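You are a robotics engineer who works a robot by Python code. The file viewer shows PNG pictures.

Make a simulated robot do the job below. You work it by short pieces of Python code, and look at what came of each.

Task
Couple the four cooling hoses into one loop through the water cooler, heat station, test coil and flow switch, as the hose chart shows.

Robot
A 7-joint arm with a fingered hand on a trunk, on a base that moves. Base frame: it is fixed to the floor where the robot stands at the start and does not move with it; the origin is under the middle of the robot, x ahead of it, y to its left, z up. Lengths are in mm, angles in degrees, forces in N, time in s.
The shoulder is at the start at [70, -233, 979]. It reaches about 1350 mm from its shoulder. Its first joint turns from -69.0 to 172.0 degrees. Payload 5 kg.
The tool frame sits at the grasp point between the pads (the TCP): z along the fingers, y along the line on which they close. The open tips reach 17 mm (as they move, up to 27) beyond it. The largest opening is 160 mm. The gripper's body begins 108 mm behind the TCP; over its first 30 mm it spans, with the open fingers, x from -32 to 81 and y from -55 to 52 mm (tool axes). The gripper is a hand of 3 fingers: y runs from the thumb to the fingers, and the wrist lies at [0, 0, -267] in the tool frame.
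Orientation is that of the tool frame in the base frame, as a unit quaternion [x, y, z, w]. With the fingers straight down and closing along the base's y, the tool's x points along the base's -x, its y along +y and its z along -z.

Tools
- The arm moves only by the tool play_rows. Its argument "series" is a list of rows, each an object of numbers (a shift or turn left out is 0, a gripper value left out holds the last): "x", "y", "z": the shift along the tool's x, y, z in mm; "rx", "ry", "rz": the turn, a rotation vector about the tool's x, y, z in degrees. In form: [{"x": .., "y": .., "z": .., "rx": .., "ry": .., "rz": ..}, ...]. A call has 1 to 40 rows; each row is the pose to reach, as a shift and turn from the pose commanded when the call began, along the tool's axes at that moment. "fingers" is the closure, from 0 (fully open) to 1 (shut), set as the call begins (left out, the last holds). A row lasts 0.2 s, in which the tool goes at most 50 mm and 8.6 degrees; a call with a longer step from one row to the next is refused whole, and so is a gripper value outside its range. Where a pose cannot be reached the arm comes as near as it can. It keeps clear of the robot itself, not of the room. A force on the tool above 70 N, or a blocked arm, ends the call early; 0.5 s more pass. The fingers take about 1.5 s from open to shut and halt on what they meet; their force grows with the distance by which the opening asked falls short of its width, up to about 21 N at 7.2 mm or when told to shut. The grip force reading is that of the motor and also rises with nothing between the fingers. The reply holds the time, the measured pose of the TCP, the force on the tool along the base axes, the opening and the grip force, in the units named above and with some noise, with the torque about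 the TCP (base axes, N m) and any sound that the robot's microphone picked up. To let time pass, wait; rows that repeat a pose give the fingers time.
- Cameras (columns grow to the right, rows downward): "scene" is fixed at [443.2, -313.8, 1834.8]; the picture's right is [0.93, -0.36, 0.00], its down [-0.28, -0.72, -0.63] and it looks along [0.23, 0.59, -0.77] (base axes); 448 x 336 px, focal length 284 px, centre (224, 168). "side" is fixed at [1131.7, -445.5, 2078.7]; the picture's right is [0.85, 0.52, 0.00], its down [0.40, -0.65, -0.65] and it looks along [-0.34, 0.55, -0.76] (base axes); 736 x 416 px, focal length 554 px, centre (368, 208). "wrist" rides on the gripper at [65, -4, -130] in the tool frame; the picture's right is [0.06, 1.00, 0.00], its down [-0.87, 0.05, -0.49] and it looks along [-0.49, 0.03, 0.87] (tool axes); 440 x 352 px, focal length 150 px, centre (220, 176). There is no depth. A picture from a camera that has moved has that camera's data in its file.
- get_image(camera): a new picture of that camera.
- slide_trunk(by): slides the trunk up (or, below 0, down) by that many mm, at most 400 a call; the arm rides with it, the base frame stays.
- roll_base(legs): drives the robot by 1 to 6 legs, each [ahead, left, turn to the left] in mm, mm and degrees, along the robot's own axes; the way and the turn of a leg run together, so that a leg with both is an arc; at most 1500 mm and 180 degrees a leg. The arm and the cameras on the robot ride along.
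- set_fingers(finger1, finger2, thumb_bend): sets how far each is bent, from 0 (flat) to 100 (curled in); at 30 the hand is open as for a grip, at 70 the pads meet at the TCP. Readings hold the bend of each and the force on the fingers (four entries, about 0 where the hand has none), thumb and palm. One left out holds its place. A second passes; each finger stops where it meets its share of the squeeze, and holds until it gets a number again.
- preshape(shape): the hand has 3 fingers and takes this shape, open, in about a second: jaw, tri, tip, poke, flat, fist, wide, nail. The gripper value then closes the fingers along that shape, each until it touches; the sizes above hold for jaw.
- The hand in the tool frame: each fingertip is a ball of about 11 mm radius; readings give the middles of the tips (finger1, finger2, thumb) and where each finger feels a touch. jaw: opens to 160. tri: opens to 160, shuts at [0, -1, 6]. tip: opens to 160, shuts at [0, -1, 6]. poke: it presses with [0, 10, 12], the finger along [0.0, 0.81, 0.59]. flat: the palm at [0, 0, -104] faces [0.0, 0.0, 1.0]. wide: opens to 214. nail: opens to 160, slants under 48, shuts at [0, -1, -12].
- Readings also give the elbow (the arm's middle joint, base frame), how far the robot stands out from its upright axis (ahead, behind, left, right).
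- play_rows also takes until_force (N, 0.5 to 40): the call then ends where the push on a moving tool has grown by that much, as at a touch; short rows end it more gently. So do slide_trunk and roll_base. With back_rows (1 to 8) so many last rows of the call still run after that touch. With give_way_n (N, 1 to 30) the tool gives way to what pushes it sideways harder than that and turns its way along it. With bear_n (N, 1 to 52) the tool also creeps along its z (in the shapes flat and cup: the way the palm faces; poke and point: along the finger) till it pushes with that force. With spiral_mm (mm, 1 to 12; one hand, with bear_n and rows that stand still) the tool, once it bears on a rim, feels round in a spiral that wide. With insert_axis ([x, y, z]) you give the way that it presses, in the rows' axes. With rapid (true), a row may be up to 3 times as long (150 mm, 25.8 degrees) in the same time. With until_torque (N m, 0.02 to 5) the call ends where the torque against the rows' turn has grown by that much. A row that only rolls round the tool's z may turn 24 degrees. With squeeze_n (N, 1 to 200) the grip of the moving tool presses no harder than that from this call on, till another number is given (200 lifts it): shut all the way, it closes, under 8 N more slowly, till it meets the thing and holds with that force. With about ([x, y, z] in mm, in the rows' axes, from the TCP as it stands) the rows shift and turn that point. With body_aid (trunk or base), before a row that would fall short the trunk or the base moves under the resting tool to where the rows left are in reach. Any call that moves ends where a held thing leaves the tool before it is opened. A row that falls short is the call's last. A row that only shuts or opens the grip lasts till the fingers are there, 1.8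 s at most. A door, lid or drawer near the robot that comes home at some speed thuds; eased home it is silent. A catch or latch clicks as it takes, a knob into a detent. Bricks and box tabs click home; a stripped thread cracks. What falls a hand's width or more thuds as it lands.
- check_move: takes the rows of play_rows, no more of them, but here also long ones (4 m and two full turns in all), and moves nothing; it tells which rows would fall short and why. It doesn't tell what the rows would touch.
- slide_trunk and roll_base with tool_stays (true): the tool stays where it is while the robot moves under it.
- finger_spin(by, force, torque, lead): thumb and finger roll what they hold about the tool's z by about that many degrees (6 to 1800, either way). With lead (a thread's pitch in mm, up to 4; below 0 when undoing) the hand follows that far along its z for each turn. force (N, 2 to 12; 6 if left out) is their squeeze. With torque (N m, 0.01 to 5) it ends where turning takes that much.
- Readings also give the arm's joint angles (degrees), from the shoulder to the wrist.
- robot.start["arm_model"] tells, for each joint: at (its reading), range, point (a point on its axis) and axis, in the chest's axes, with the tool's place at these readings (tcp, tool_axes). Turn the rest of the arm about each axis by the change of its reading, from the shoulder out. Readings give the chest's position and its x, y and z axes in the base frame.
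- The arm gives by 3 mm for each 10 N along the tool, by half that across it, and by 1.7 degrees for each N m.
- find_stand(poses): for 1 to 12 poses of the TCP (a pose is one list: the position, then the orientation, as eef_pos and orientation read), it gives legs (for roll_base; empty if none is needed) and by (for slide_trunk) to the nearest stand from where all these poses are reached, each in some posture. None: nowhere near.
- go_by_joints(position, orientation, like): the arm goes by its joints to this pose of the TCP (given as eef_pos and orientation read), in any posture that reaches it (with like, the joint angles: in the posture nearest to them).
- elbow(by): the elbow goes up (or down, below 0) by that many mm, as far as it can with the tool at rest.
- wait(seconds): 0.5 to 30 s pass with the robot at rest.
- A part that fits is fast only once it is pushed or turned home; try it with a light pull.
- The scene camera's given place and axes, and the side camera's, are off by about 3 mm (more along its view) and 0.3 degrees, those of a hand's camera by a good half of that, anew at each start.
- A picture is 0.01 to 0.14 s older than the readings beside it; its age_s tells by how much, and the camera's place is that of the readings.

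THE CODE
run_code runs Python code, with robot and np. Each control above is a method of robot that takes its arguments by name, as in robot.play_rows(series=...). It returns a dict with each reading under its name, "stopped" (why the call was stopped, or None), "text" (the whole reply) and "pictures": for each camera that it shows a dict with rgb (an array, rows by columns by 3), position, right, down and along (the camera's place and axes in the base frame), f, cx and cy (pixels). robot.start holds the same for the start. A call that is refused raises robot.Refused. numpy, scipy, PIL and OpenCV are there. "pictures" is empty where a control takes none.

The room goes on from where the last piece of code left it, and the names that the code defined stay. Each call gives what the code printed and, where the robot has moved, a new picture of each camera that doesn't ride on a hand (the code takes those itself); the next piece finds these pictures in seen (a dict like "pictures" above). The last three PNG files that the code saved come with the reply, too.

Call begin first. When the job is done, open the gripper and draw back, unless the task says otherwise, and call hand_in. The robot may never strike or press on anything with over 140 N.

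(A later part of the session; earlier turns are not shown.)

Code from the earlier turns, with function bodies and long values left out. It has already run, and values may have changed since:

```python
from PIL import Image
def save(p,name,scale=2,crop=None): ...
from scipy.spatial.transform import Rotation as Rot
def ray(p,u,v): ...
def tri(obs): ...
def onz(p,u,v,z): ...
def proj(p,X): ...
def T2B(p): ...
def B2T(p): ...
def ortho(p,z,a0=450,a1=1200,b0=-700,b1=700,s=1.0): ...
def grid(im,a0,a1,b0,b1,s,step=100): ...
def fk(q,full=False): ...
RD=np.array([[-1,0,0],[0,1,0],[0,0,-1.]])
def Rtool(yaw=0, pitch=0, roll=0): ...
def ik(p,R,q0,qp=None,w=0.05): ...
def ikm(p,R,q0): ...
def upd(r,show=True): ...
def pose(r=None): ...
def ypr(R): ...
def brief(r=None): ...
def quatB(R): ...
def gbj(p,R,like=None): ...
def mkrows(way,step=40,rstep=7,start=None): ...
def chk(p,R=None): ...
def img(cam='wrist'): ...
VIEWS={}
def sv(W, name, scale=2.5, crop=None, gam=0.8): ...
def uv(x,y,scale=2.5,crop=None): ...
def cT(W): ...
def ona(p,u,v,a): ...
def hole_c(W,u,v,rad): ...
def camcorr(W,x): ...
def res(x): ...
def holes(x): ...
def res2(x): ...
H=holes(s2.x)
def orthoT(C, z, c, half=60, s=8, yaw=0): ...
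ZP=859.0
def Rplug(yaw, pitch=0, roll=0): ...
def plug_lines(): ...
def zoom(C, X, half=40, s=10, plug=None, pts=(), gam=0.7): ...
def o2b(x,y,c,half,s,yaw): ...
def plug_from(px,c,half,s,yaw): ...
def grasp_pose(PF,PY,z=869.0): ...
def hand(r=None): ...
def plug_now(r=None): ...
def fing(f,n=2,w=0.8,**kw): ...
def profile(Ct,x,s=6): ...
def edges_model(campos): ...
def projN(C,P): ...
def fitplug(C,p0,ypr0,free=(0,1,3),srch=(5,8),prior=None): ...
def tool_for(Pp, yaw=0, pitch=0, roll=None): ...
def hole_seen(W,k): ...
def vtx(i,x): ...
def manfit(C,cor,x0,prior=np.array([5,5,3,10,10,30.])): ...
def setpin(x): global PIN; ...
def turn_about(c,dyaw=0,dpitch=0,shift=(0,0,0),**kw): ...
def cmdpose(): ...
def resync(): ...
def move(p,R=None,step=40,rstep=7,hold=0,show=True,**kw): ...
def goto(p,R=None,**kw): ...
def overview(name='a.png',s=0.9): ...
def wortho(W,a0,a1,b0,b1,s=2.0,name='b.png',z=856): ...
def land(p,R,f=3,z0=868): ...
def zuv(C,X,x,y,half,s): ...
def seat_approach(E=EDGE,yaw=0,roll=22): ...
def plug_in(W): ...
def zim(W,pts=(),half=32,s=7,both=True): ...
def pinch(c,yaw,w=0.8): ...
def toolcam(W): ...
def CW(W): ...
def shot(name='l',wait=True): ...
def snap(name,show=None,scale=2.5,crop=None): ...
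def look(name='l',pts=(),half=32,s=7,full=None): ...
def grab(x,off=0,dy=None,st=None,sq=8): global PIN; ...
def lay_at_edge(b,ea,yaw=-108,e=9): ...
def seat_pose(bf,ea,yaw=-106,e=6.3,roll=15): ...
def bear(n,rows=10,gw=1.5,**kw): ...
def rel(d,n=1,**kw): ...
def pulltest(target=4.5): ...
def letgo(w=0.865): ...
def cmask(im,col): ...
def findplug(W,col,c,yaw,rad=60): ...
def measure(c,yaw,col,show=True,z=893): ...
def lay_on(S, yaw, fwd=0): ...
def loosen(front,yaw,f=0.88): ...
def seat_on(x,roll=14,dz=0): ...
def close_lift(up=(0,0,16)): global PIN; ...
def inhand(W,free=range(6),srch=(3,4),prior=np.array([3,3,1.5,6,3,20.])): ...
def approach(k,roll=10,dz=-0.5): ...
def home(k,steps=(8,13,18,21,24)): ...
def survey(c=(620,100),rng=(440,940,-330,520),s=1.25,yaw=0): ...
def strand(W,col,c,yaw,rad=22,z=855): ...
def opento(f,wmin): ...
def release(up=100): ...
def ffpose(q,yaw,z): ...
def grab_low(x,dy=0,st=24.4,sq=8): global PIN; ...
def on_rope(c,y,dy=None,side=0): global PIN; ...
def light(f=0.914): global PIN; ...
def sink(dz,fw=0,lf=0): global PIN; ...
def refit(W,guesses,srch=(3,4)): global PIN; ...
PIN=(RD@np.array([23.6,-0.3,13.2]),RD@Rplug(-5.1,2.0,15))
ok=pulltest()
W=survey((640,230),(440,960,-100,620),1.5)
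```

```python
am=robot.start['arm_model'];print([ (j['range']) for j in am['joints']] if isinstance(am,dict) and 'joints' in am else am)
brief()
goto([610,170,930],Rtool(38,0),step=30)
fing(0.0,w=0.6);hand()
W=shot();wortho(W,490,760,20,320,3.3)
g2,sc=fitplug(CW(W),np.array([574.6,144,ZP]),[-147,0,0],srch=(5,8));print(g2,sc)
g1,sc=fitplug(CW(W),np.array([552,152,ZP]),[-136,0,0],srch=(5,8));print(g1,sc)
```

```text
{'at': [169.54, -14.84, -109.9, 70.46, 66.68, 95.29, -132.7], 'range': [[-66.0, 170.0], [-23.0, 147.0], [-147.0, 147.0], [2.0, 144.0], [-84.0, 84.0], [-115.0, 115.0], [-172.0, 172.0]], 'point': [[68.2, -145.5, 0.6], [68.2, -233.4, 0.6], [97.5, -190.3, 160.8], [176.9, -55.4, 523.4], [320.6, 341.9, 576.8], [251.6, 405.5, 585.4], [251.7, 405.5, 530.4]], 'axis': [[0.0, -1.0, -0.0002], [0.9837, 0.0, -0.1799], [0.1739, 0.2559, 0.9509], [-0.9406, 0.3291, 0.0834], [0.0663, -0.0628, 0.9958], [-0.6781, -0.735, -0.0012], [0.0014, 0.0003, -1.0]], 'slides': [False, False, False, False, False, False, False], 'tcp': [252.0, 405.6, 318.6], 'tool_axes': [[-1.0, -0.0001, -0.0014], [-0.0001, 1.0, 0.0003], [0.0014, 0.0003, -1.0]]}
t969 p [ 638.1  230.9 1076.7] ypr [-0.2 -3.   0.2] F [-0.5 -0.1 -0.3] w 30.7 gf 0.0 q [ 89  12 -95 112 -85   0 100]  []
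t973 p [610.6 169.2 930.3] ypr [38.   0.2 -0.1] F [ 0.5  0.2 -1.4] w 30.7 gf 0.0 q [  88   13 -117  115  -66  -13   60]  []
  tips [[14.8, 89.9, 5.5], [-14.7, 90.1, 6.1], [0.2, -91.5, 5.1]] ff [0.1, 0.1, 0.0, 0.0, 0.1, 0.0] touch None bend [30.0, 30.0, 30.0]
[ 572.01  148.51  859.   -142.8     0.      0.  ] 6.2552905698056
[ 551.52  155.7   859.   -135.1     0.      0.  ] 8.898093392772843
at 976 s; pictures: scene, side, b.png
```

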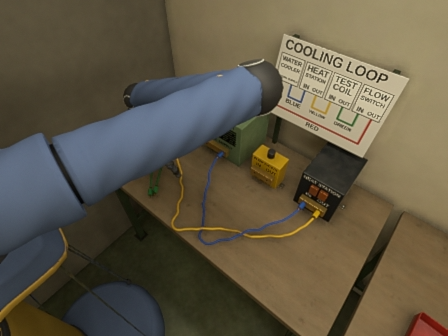

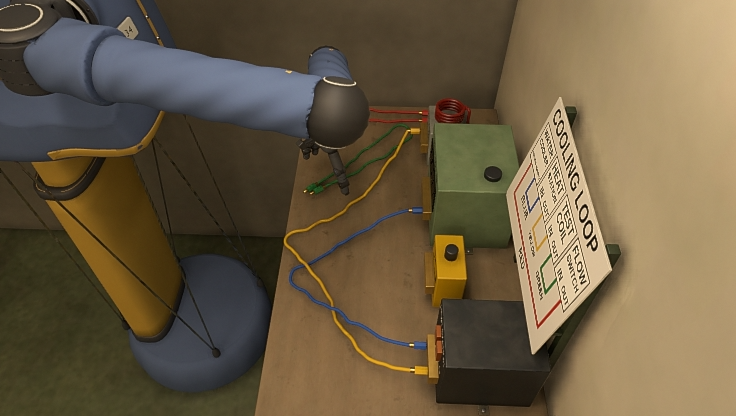

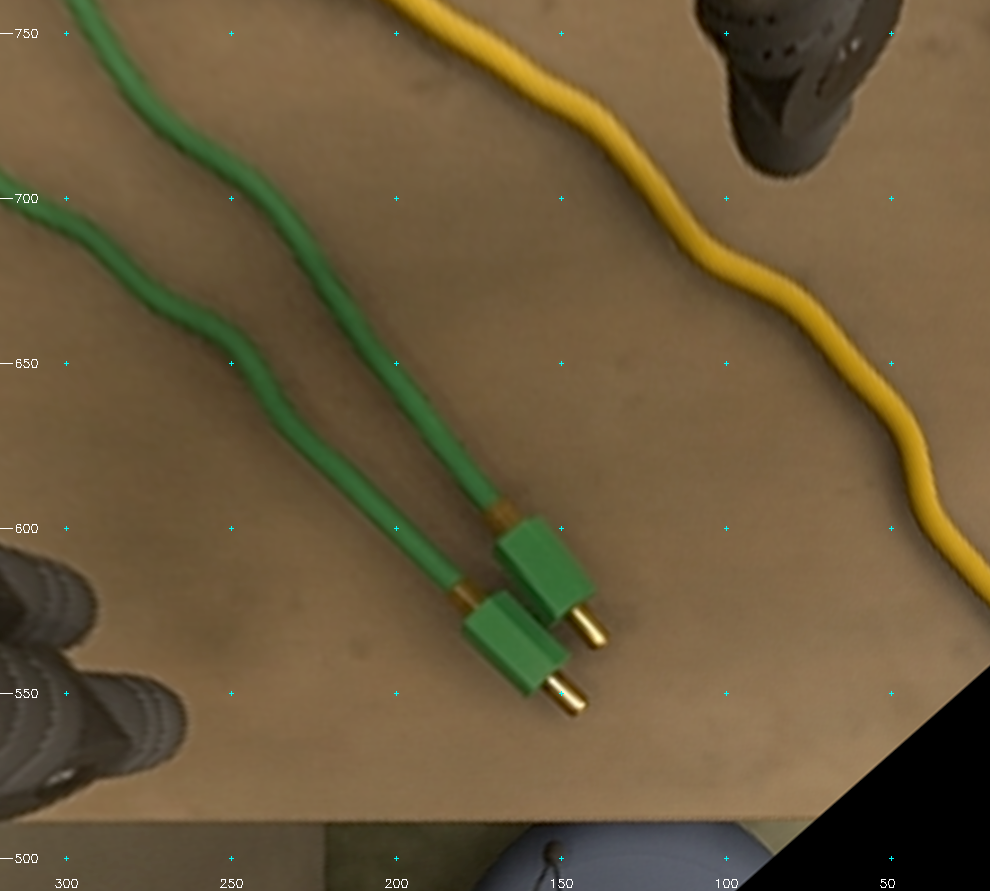

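```python
upd(robot.set_fingers(thumb_bend=58),False);hand()
R=Rtool(41,0,0);mid=np.array([604.5,186.5,0]);p=mid-R@np.array([0,90.5,0])
goto([p[0],p[1],895],R,step=15)
W=shot();hand()
pts=[np.array([*(pose()[0]+pose()[1]@np.array([s*15,90.5,0]))[:2],855]) for s in (-1,1)];print(pts)
wortho(W,490,760,20,320,3.3)
```

```text
tips [[14.8, 89.9, 5.5], [-14.7, 90.1, 6.1], [-0.3, -69.4, 10.8]] ff [0.0, 0.0, 0.1, 0.1, 0.1, 0.0] touch None bend [30.0, 30.0, 33.0]
t979 p [665.8 117.4 895.8] ypr [40.9 -0.2 -0. ] F [-0.   0.4 -0.2] w 110.1 gf 0.1 q [  86   18 -119  109  -62  -12   47]  []
  tips [[14.8, 89.9, 5.5], [-14.7, 90.1, 6.1], [-0.1, -35.2, 2.7]] ff [0.1, 0.1, 0.1, 0.0, 0.0, 0.1] touch None bend [30.0, 30.0, 57.0]
[array([617.82, 195.71, 855.  ]), array([595.14, 176.08, 855.  ])]
at 980 s; pictures: scene, side, b.png
```

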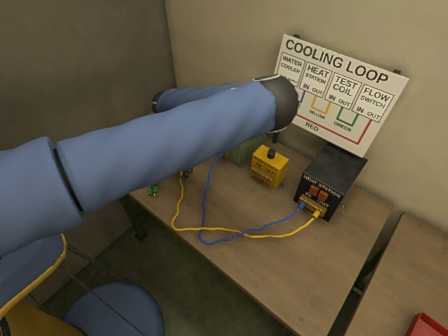

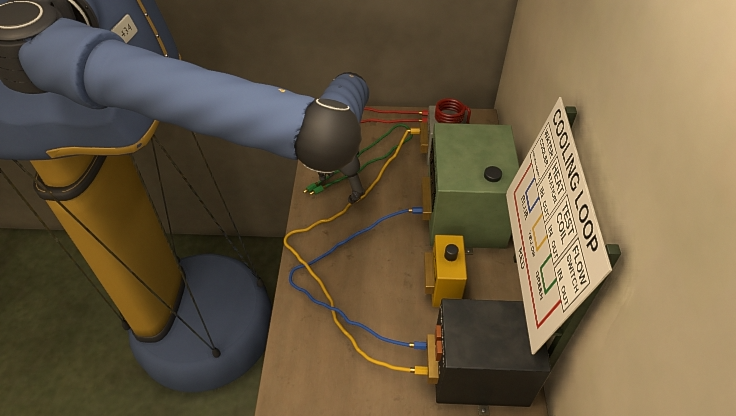

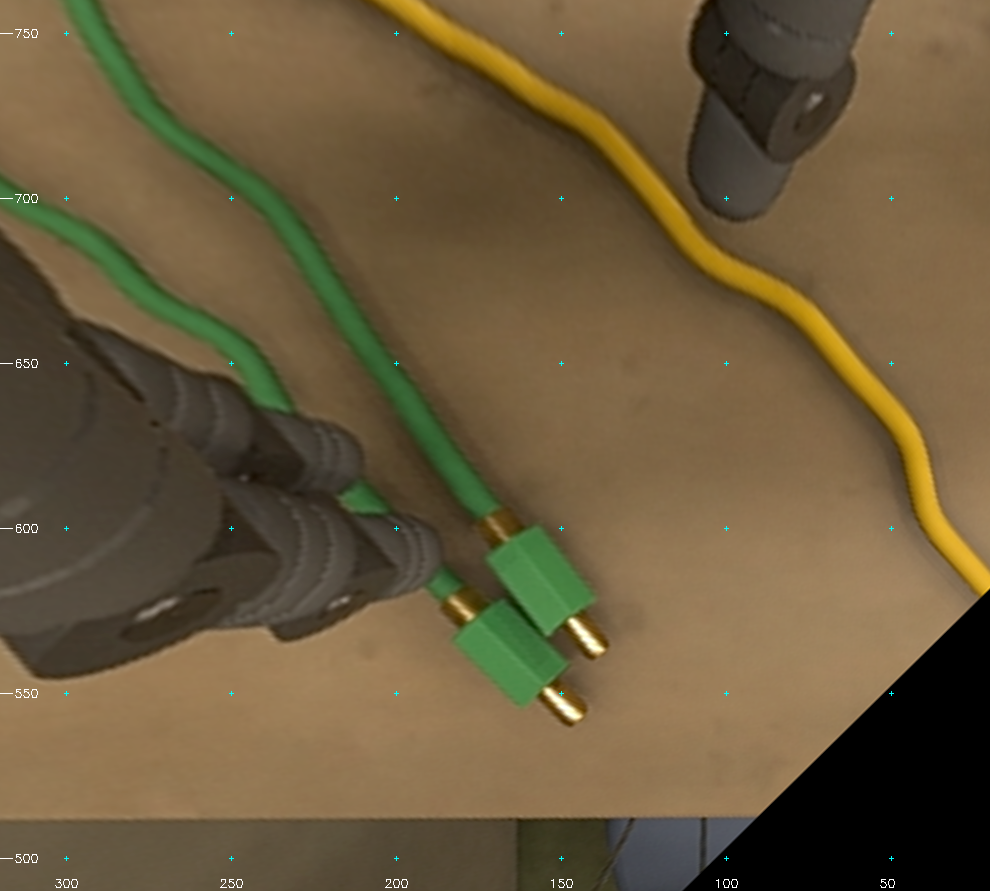

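```python
R=Rtool(41,0,-9);off=R@np.array([0,90,6.]);print(off, R@np.array([0,-35,2.7]))
mid=np.array([608,192.5,862.])
goto(mid+[0,0,20]-off,R,step=8,rstep=3)
r=move(mid+[0,0,-4]-off,R,step=1.5,until_force=2);hand();p,Rm=pose();print('tip centre',p+Rm@np.array([0,90,6.]))
```

```text
[-57.7   66.38 -20.01] [ 22.96 -26.41   2.81]
t981 p [665.3 124.6 902.6] ypr [40.9  0.3 -8.9] F [ 0.1  0.3 -0.2] w 110.3 gf 0.1 q [  88   12 -120  110  -69  -18   55]  []
t984 p [667.  127.4 882.1] ypr [40.9  0.1 -8.9] F [ 0.1 -1.1  0.7] w 111.0 gf 0.1 q [  86   12 -121  108  -68  -19   54] STOP:stopped in row 16: the force on the tool changed by as much as was asked; the commanded pose now lies on the row's line, as far along as the tool got []
  tips [[14.8, 89.9, 5.5], [-14.7, 90.1, 6.1], [-0.3, -34.9, 4.0]] ff [0.1, 0.0, 0.0, 0.1, 0.0, 0.1] touch None bend [30.0, 30.0, 57.0]
tip centre [609.4  193.93 862.28]
at 984 s; pictures: scene, side
```

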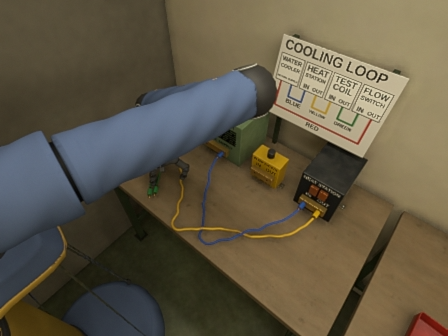

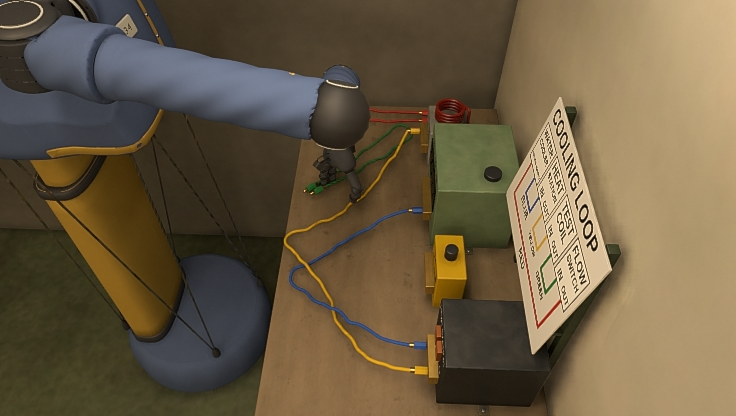

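```python
p,Rm=pose();d=np.array([np.cos(np.radians(-49)),np.sin(np.radians(-49)),0])
move(p+[0,0,0.5],R,step=1,show=False)
r=move(p+[0,0,0.5]+d*42,R,step=4,until_force=5);hand()
W=shot();wortho(W,490,760,20,320,3.3)
```

```text
t987 p [693.4  94.6 882.6] ypr [41.5  0.1 -9.2] F [ 0.  -0.4  0.8] w 111.0 gf 0.0 q [  87   15 -122  107  -67  -18   49]  []
  tips [[14.8, 89.9, 5.5], [-14.3, 90.9, 6.0], [-0.3, -34.9, 4.0]] ff [0.0, 0.1, 0.1, 0.0, 0.0, 0.0] touch None bend [30.0, 30.0, 57.0]
at 988 s; pictures: scene, side, b.png
```

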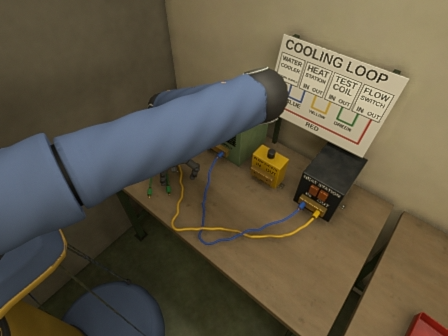

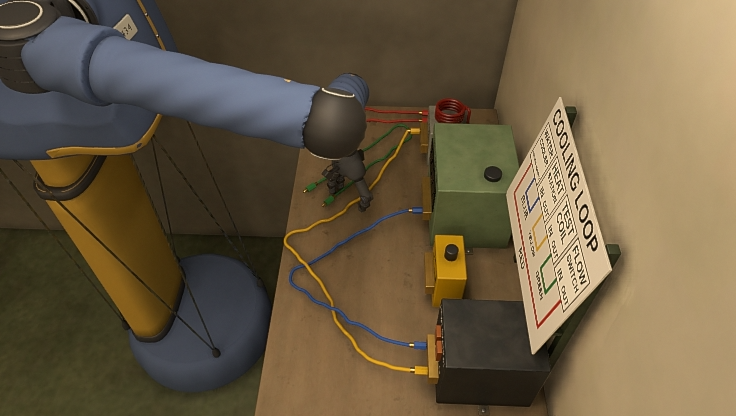

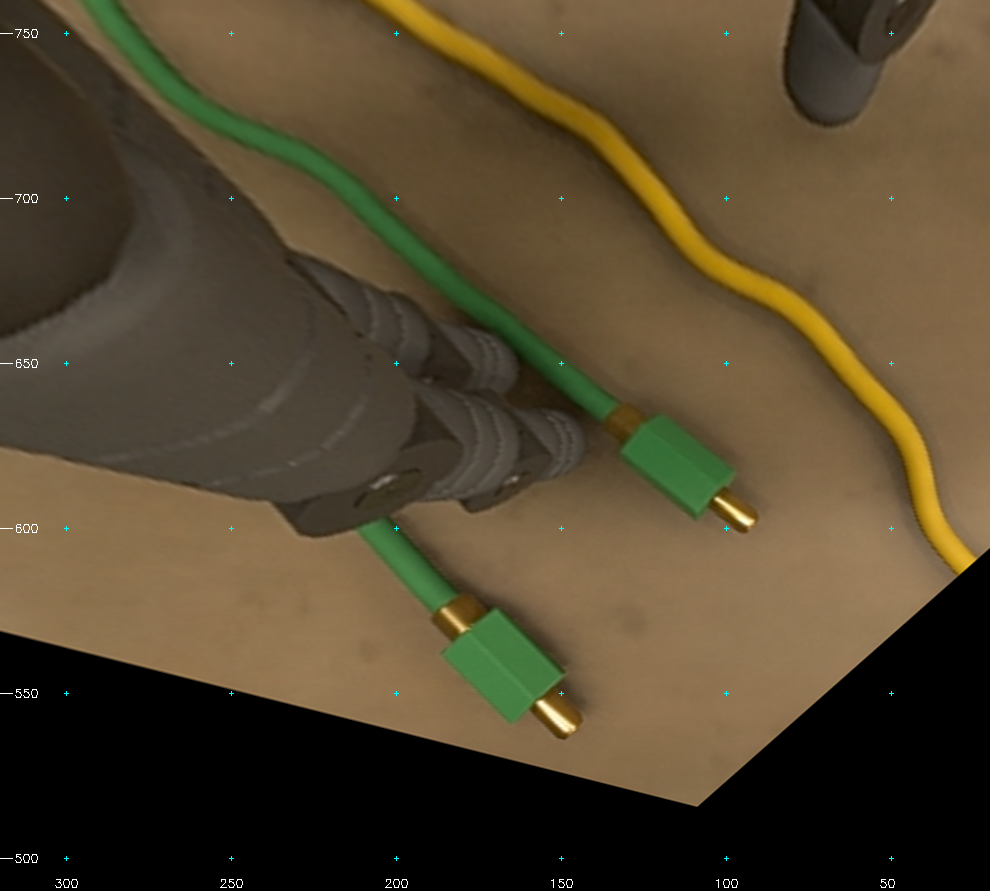

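```python
p,Rm=pose();move(p-d*4,None,step=4,show=False);move([670,120,960],Rtool(41,0),step=20,show=False)
upd(robot.preshape(shape='nail'),False);opento(0.81,0);fing(0.81,w=1.0);hand()
move([620,150,960],Rtool(130,0),step=20,rstep=8,show=False)
move([570,170,930],Rtool(228,0),step=20,rstep=8)
goto([566,160,900],Rtool(228,0),step=10)
W=shot();wortho(W,480,720,20,300,3.3)
g2,sc=fitplug(CW(W),np.array([610,104,ZP]),[230,0,0],srch=(5,8));print(g2,sc)
g1,sc=fitplug(CW(W),np.array([549,157,ZP]),[225,0,0],srch=(5,8));print(g1,sc)
```

```text
tips [[14.5, 25.0, -12.3], [-13.9, 26.4, -12.3], [-0.1, -27.9, -12.9]] ff [0.0, 0.0, 0.1, 0.0, 0.1, 0.0] touch None bend [68.0, 68.0, 53.0]
t1002 p [570.7 168.8 931.5] ypr [-132.1   -0.1    0.1] F [-0.6 -0.4  0.6] w 30.9 gf 0.1 q [  96    8 -126  120  -56  -12 -122]  []
t1003 p [565.7 160.4 899.3] ypr [-132.2   -0.1   -0.1] F [ 0.1 -1.   0.5] w 30.9 gf 0.0 q [  93    8 -128  118  -55  -14 -124]  []
[609.29 100.23 859.   233.64   0.     0.  ] 4.25288144200508
[549.43 152.27 859.   225.63   0.     0.  ] 8.147536092910428
at 1004 s; pictures: scene, side, b.png
```

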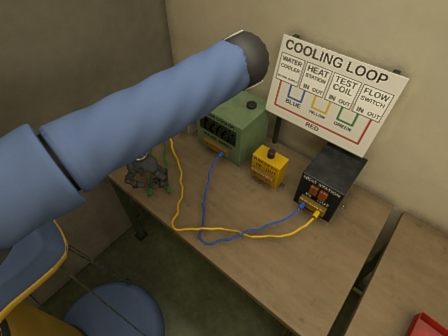

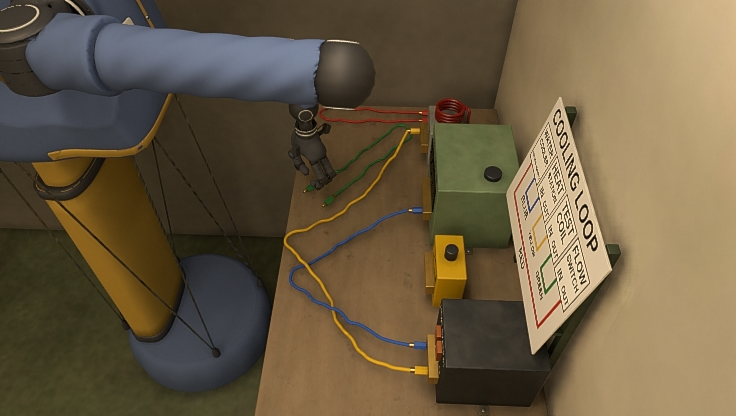

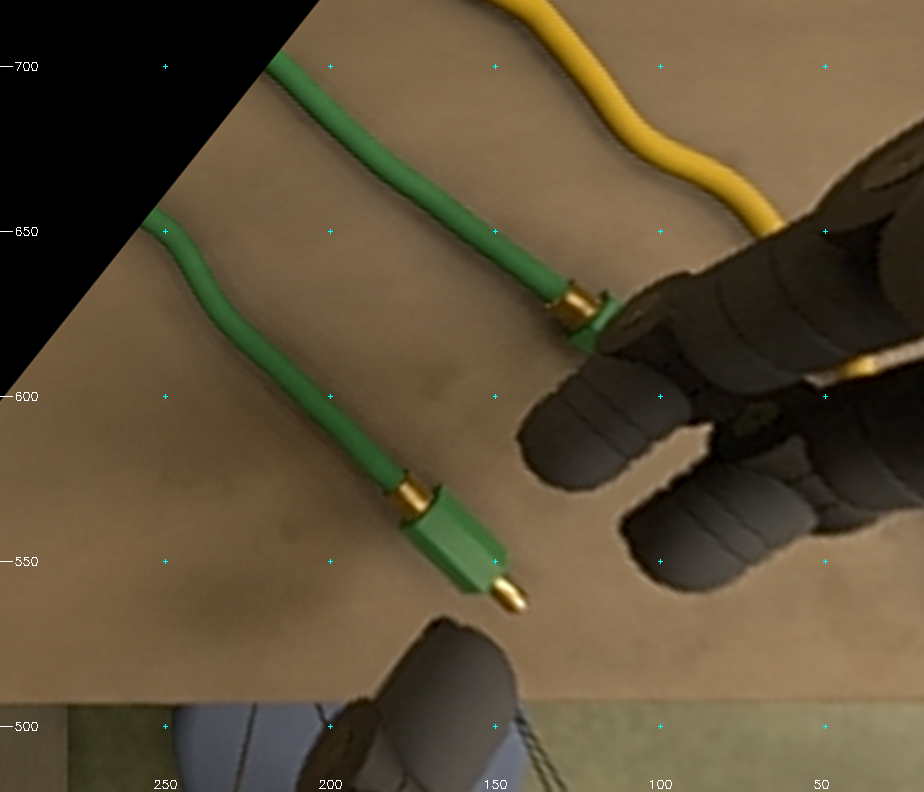

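```python
g2=measure((619,114),231,'g')
g1=measure((559,162),225.6,'g')
ok=grab(g1,dy=2,st=24.0);print(ok)
```

```text
t1006 p [606.5  96.2 892.7] ypr [-121.6   -0.     0.2] F [-0.5  0.1 -0.2] w 30.9 gf 0.0 q [  94   16 -129  118  -54  -14 -143]  []
plug [609.75 100.99 859.   233.21   0.     0.  ] score 6.4
t1007 p [542.9 146.3 893.5] ypr [-126.5   -0.2   -0.2] F [ 0.1 -0.5  1.1] w 30.9 gf 0.0 q [  91   10 -126  122  -57  -17 -128]  []
plug [549.93 152.44 859.   225.5    0.     0.  ] score 6.1
t1009 p [567.9 168.5 873.2] ypr [-132.3    0.4    0.3] F [ 0.8 -0.1  0.3] w 30.9 gf 0.0 q [  90    8 -126  116  -57  -15 -124]  []
t1013 p [566.5 170.2 848.6] ypr [-132.4    0.2    0.3] F [-0.9  0.7  0.2] w 31.0 gf 0.1 q [  88    8 -127  115  -56  -17 -126] STOP:stopped in row 18: the force on the tool changed by as much as was asked; the commanded pose now lies on the row's line, as far along as the tool got []
  tips [[14.5, 25.0, -12.3], [-13.9, 26.4, -12.3], [-0.1, -27.9, -12.9]] ff [0.0, 0.0, 0.0, 0.0, 0.6, 0.0] touch [None, None, [0.3, -27.1, -2.1]] bend [68.0, 68.0, 53.0]
t1014 p [566.7 170.2 848.3] ypr [-132.4    0.2    0.3] F [-0.2  0.6  2.5] w 12.2 gf 5.2 q [  88    8 -127  114  -56  -17 -126]  []
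t1016 p [566.5 167.9 863. ] ypr [-132.4    0.2    0.3] F [-0.   0.6  0.1] w 10.5 gf 8.1 q [  89    8 -126  116  -57  -16 -125]  []
  tips [[14.9, 12.8, -12.9], [-14.9, 15.4, -11.9], [0.1, -19.7, -12.7]] ff [2.8, 4.2, 0.0, 0.0, 6.8, 0.0] touch [[14.6, 4.4, -10.0], [-14.8, 7.5, -9.2], [0.5, -10.7, -9.8]] bend [73.0, 72.0, 57.0]
  in hand (fwd,left,up,yaw,pitch,roll) [25.29 -1.77  8.39 -3.7  -0.94  3.  ] score 7.7
True
at 1016 s; pictures: scene, side, b.png, a.png
```

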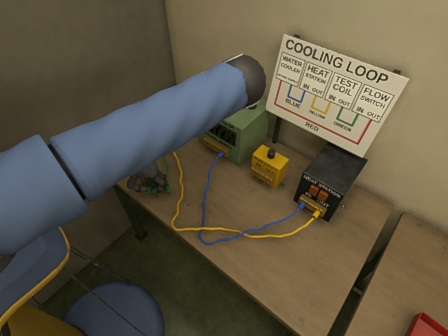

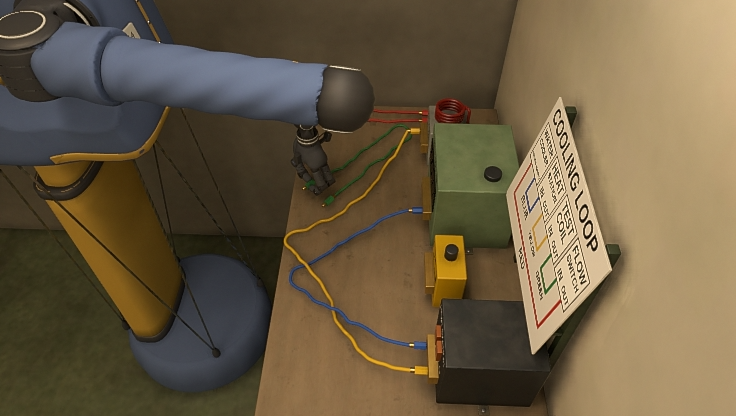

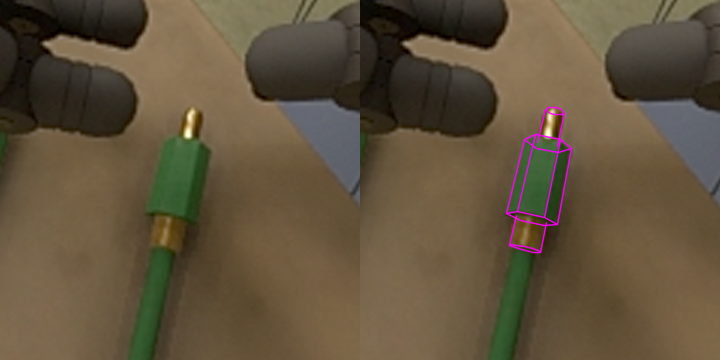

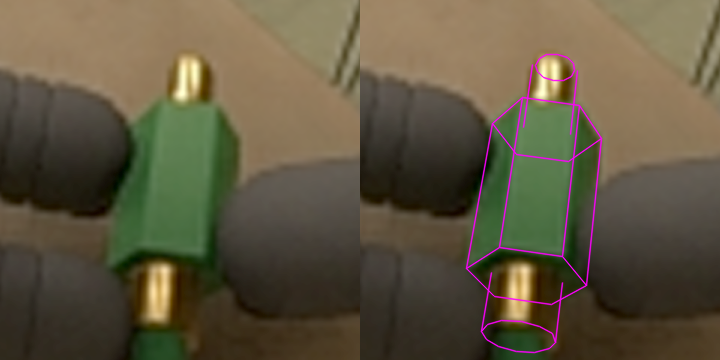

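```python
p,R=pose();move([p[0],p[1],890],R,step=8,show=False)
cen=g2[:3]-14*Rplug(g2[3])[:,0];f=Rplug(g2[3])[:,0]
R=Rtool(g2[3]+3.7,0,0.5);p=cen+f*14-R@PIN[0]
goto([p[0]+8*f[0],p[1]+8*f[1],900],R,step=8,rstep=3)
W=shot();hand();PIN=inhand(W)
x,sc=fitplug(CW(W),g2[:3],[g2[3],0,0],srch=(4,8));print(x,sc)
Image.fromarray(zoom(CW(W),cen,50,5,(g2[:3],Rplug(g2[3])))).save('a.png')
```

```text
t1020 p [620.  115.2 900.3] ypr [-123.5    0.1    0.6] F [ 0.1 -0.  -0.1] w 9.9 gf 8.3 q [  94   14 -128  116  -56  -12 -140]  []
  tips [[14.9, 12.8, -12.9], [-14.9, 15.4, -11.9], [0.1, -19.7, -12.7]] ff [2.6, 4.2, 0.0, 0.0, 6.6, 0.0] touch [[14.5, 4.1, -10.0], [-14.9, 6.9, -9.7], [-0.3, -11.2, -8.6]] bend [73.0, 72.0, 57.0]
  in hand (fwd,left,up,yaw,pitch,roll) [25.76 -1.72  7.6  -3.43 -0.42  3.26] score 8.7
[607.18  98.48 859.   231.11   0.     0.  ] 7.441821612066492
at 1021 s; pictures: scene, side, a.png
```

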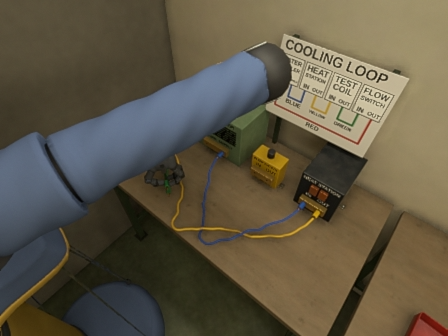

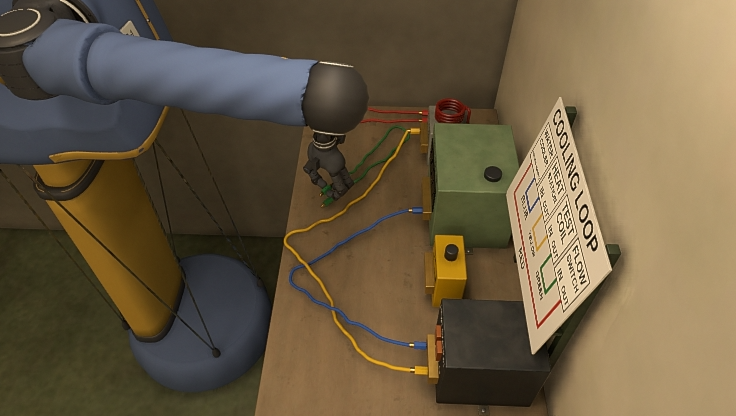

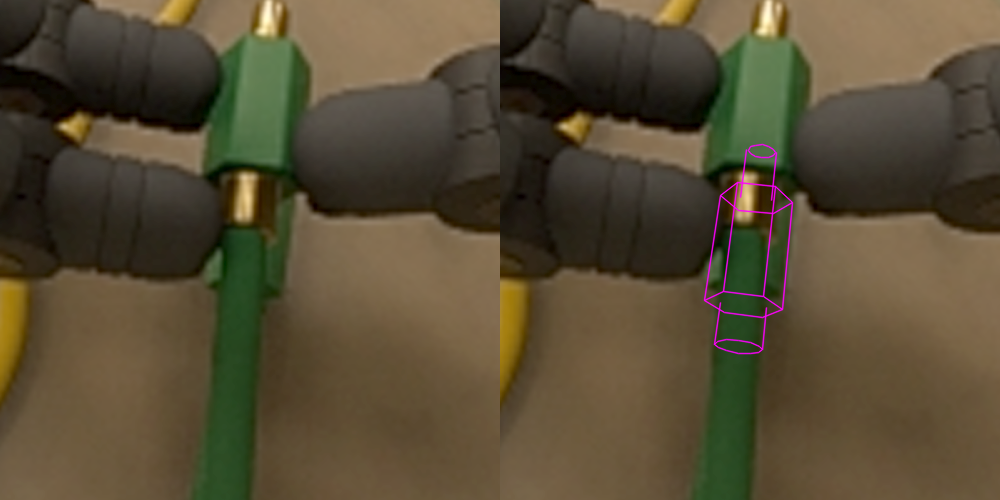

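```python
S=np.array([608.3,99.6,ZP,232.5,0,0]);PIN=(RD@np.array([24.8,-1.7,9.0]),PIN[1])
front=lay_on(S,232.5);print(front)
x=loosen(front,232.5)
```

```text
t1022 p [623.5 119.4 881.8] ypr [-123.9   -0.5    0.6] F [-0.1 -1.  -0.6] w 9.9 gf 7.9 q [  92   14 -128  114  -55  -13 -141]  []
t1023 p [623.7 119.2 869.6] ypr [-123.9   -0.5    0.6] F [-0.6 -0.3 -0.5] w 9.9 gf 8.0 q [  91   14 -128  113  -54  -14 -142]  []
t1025 p [625.3 118.5 866. ] ypr [-123.9    0.1    0.3] F [-0.2  0.6  0.3] w 10.5 gf 8.4 q [  91   14 -128  113  -54  -14 -142] STOP:stopped in row 8: the force on the tool changed by as much as was asked; the commanded pose now lies on the row's line, as far along as the tool got []
  tips [[14.9, 12.8, -12.9], [-14.9, 15.4, -11.9], [0.1, -19.7, -12.7]] ff [2.6, 4.7, 0.0, 0.1, 7.2, 0.1] touch [[14.6, 3.9, -10.3], [-15.1, 7.6, -10.1], [-0.4, -10.9, -8.9]] bend [73.0, 73.0, 57.0]
[608.3  99.6 875. ]
plug [613.05  96.38 875.   240.19   0.     0.  ] score 6.7 wanted [608.3  99.6 875. ]
6dof [613.18  96.71 877.08 240.62   5.26  -1.93] score 7.6
  tips [[14.6, 19.8, -11.8], [-15.2, 20.5, -11.9], [-0.4, -21.7, -13.3]] ff [0.1, 0.0, 0.0, 0.1, 0.1, 0.0] touch None bend [71.0, 70.0, 56.0]
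at 1027 s; pictures: scene, side, a.png
```

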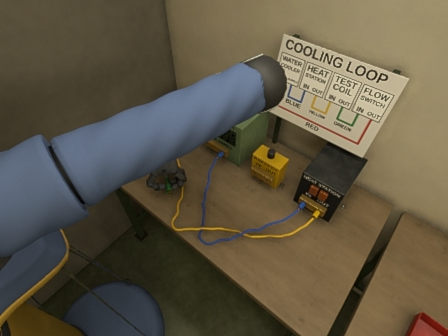

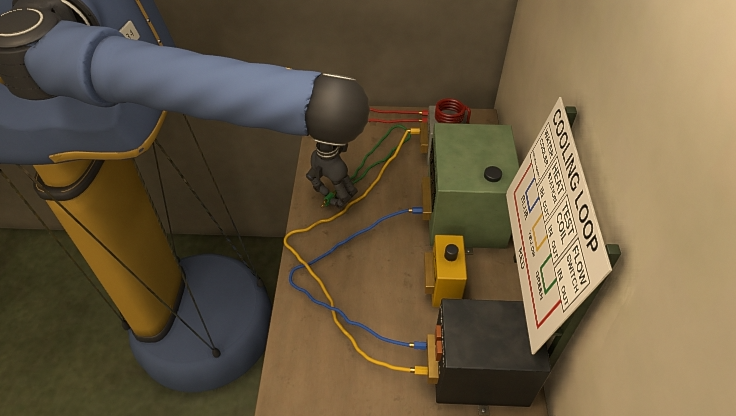

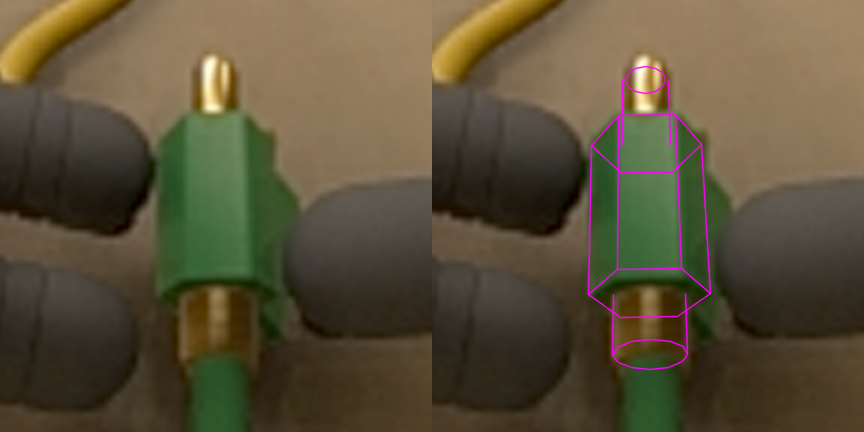

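```python
def seat2(cen,yaw,roll=13,fwd=24.0,up=14.0,left=0):
    R=Rtool(yaw,0,roll);p=np.array(cen)-R@(RD@np.array([fwd-14,left,up]))
    r=move(p,R,step=1.5,rstep=2.5,until_force=4);hand();return r
cen=x[:3]-14*Rplug(x[3])[:,0]+[0,0,0.5]
seat2(cen,240,roll=13,left=1.0)
PIN=(RD@np.array([24,1,14.]),RD@Rplug(0,3,-14))
W=shot();hand();PIN=inhand(W,srch=(3,8));Image.fromarray(zim(W,half=36,s=7)).save('a.png')
```

```text
t1029 p [625.3 116.1 860.5] ypr [-120.1   -0.    12.9] F [-0.  -0.7  0.3] w 19.4 gf 0.1 q [  90    8 -129  115  -64  -26 -135]  []
  tips [[14.6, 19.8, -11.8], [-15.2, 20.5, -11.9], [-0.4, -21.7, -13.3]] ff [0.0, 0.0, 0.0, 0.0, 0.0, 0.0] touch None bend [71.0, 70.0, 56.0]
  tips [[14.6, 19.8, -11.8], [-15.2, 20.5, -11.9], [-0.4, -21.7, -13.3]] ff [0.1, 0.0, 0.0, 0.0, 0.0, 0.0] touch None bend [71.0, 70.0, 56.0]
  in hand (fwd,left,up,yaw,pitch,roll) [ 25.75   3.08  13.84   1.98   6.23 -11.24] score 7.9
at 1029 s; pictures: scene, side, a.png
```

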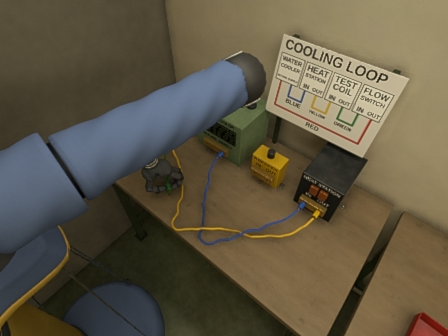

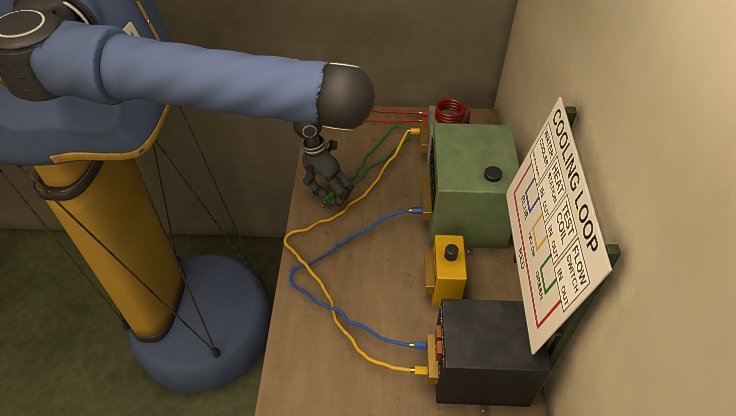

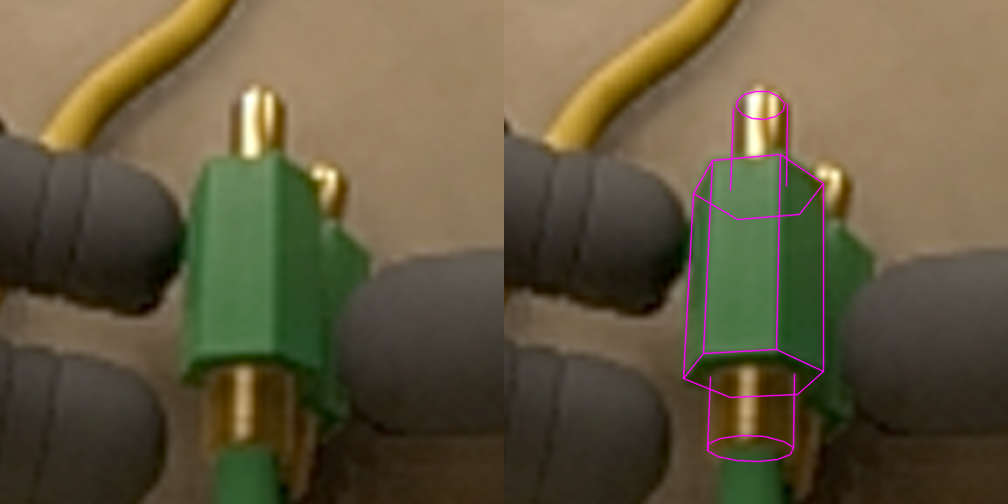

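```python
pl=plug_now();cen=pl[0]-14*pl[1][:,0];print(cen)
R=Rtool(240,3,14);p=cen-R@(RD@np.array([10.0,2.0,13.3]))
r=move(p,R,step=1.5,rstep=2,until_force=4);hand()
ok=close_lift();print(ok)
```

```text
[619.31 105.79 873.2 ]
t1030 p [626.6 113.2 858.9] ypr [-120.     2.7   14.2] F [ 0.8  0.  -0.2] w 19.4 gf 0.0 q [  89    6 -129  114  -66  -24 -133]  []
  tips [[14.6, 19.8, -11.8], [-15.2, 20.5, -11.9], [-0.4, -21.7, -13.3]] ff [0.0, 0.1, 0.1, 0.1, 0.0, 0.0] touch None bend [71.0, 70.0, 56.0]
t1032 p [626.5 113.1 858.9] ypr [-119.9    2.9   14.3] F [-0.4  0.5 -0.9] w 11.4 gf 6.0 q [  89    6 -129  114  -66  -24 -133]  []
  tips [[14.2, 14.8, -12.0], [-14.9, 16.6, -11.4], [0.2, -16.9, -13.6]] ff [1.6, 2.4, 0.1, 0.0, 4.2, 0.1] touch [[14.6, 7.8, -14.8], [-14.2, 9.3, -16.6], [0.8, -8.4, -16.5]] bend [73.0, 72.0, 58.0]
t1033 p [624.6 113.3 874.7] ypr [-119.9    2.9   14.3] F [-0.9 -0.5  0.1] w 11.0 gf 6.0 q [  91    6 -128  115  -67  -23 -132]  []
t1034 p [626.  114.3 879. ] ypr [-119.9    2.9   14.3] F [ 0.3 -0.6  0.3] w 9.6 gf 12.5 q [  91    6 -128  115  -67  -22 -132]  []
  tips [[15.2, 13.7, -12.5], [-14.8, 14.1, -11.7], [0.0, -16.2, -14.8]] ff [3.9, 3.8, 0.0, 0.1, 8.5, 0.0] touch [[15.3, 6.9, -15.7], [-12.9, 6.1, -17.2], [1.4, -6.7, -18.4]] bend [73.0, 73.0, 59.0]
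  in hand (fwd,left,up,yaw,pitch,roll) [ 25.07   0.38  16.55  -5.43  -5.93 -35.8 ] score 5.3
  in hand (fwd,left,up,yaw,pitch,roll) [26.65  2.86 15.77  0.95 -8.57 -8.42] score 6.9
  in hand (fwd,left,up,yaw,pitch,roll) [ 26.58   2.45  15.42   0.12  -9.25 -10.55] score 6.9
True
at 1035 s; pictures: scene, side, a.png
```

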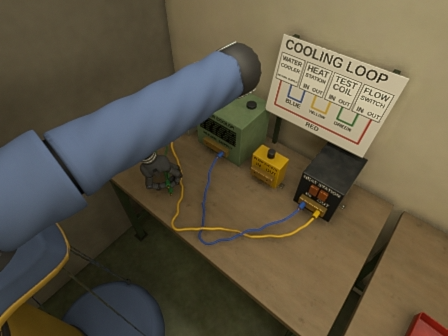

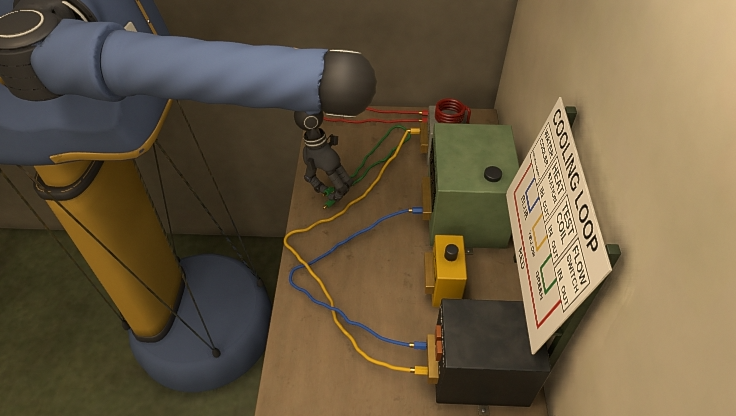

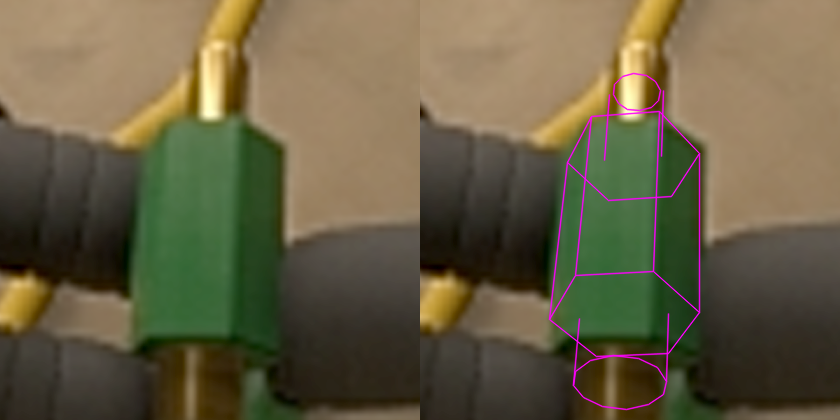

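```python
W=VIEWS['l'];refit(W,[(22,2,20,-2,2,-10),(21,2,22,-2,4,-10),(23,2,18,-2,0,-10)],srch=(2.5,4));Image.fromarray(zim(W,half=40,s=7)).save('a.png')
```

```text
in hand (fwd,left,up,yaw,pitch,roll) [22.76  2.77 22.13  1.14 10.29 -9.6 ] score 8.1
  in hand (fwd,left,up,yaw,pitch,roll) [22.51  2.66 22.57  0.92 10.26 -9.83] score 8.2
  in hand (fwd,left,up,yaw,pitch,roll) [24.68  2.85 18.57  1.08 -2.88 -8.56] score 7.3
at 1035 s; pictures: a.png
```

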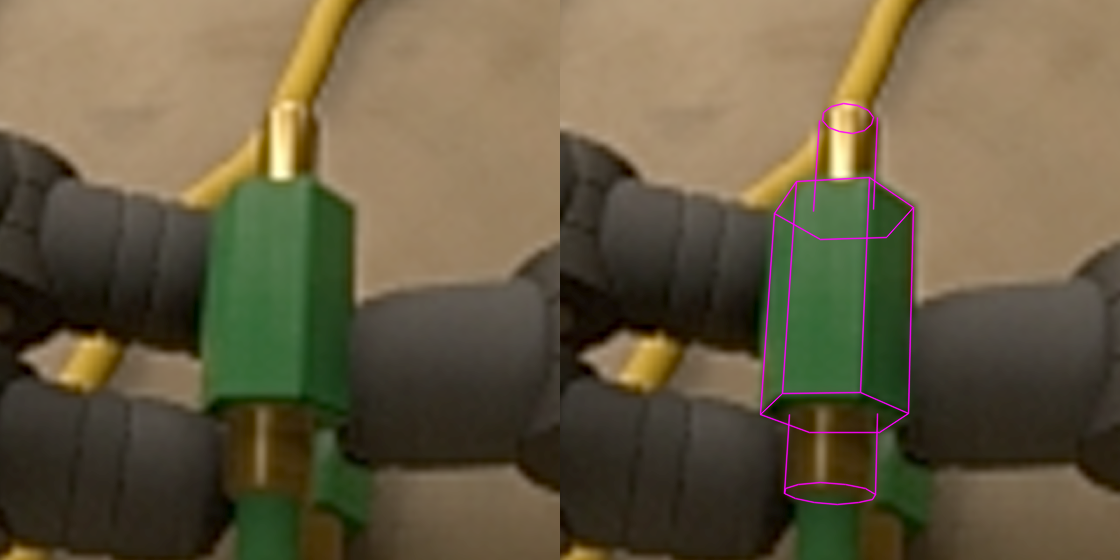

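```python
PIN=(RD@np.array([23.2,2.7,21.2]),RD@Rplug(1,6,-10))
p,R=pose();resync();f=Rplug(236)[:,0];lf=Rplug(236)[:,1]
goto(np.array([p[0],p[1],885])+f*22+lf*14,Rtool(236,-3,9),step=5,rstep=3)
W=shot();hand()
x,sc=fitplug(CW(W),S[:3],[S[3],0,0],srch=(6,12));print(x,sc)
Image.fromarray(zoom(CW(W),x[:3]-14*f,50,5,(x[:3],Rplug(x[3])))).save('a.png')
```

```text
t1037 p [625.6  87.9 887.3] ypr [-124.3   -2.9    9. ] F [ 0.1  0.2 -0.9] w 9.7 gf 11.6 q [  91   15 -127  119  -60  -25 -137]  []
  tips [[14.4, 13.7, -11.7], [-14.8, 14.1, -11.7], [0.0, -16.2, -14.8]] ff [4.0, 3.6, 0.0, 0.1, 8.0, 0.0] touch [[13.7, 6.5, -16.3], [-14.4, 7.8, -18.2], [0.7, -7.8, -18.2]] bend [73.0, 73.0, 59.0]
[611.01  94.05 859.   229.72   0.     0.  ] 4.626861139363369
at 1037 s; pictures: scene, side, a.png
```

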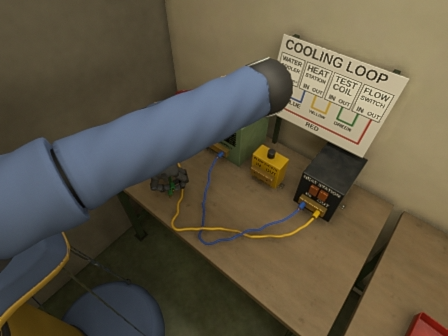

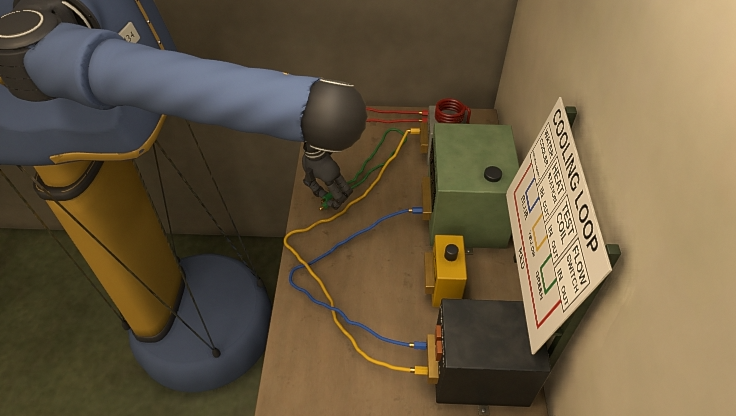

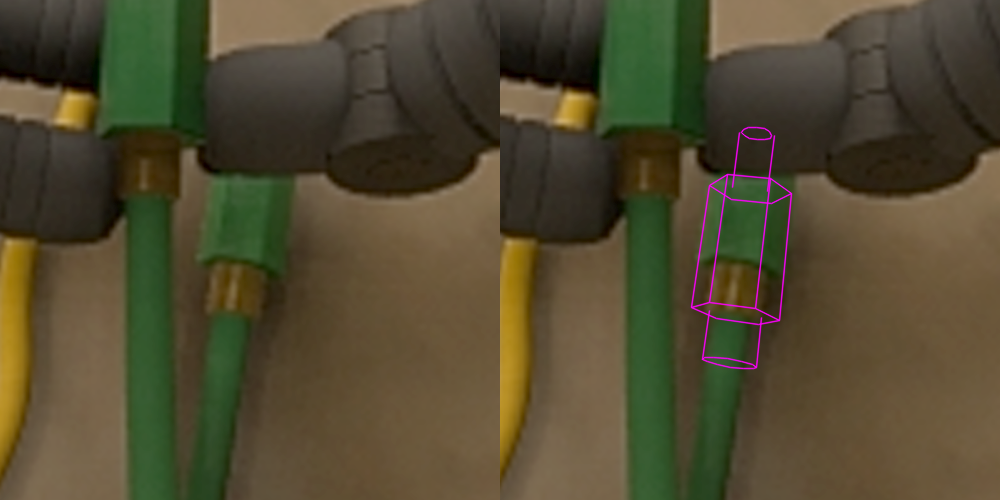

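```python
S,sc=fitplug(CW(W),x[:3]+Rplug(x[3])[:,0]*10,[x[3],0,0],srch=(2.5,4));print(S,sc)
A=zoom(CW(W),S[:3]-14*f,40,5,(S[:3],Rplug(S[3])))
cen=S[:3]-14*Rplug(S[3])[:,0]+[0,0,16]
R=Rplug(S[3],0,0)@Rot.from_matrix(RD@PIN[1]).inv().as_matrix()@RD;print(ypr(R))
R=Rtool(S[3]-1,-4,8);ch=PIN[0]-14*PIN[1][:,0];p=cen-R@ch;print(p)
goto([p[0],p[1],872],R,step=4,rstep=2)
W=shot();hand()
Image.fromarray(np.vstack([A,zoom(CW(W),cen-[0,0,16],40,5,(S[:3],Rplug(S[3])))])).save('a.png')
```

```text
[604.37  87.15 859.   227.83   0.     0.  ] 4.325497799523073
[-133.18   -6.17    9.89]
[621.2  105.13 855.8 ]
t1039 p [621.8 105.9 873.2] ypr [-133.2   -4.1    8.4] F [-0.  -0.7 -0.3] w 9.7 gf 11.7 q [  89   14 -126  117  -61  -25 -128]  []
  tips [[14.4, 13.7, -11.7], [-14.8, 14.1, -11.7], [0.0, -16.2, -14.8]] ff [3.9, 3.6, 0.0, 0.0, 8.0, 0.0] touch [[13.8, 7.2, -15.8], [-14.1, 7.4, -17.9], [1.4, -6.1, -17.4]] bend [73.0, 73.0, 59.0]
at 1040 s; pictures: scene, side, a.png
```

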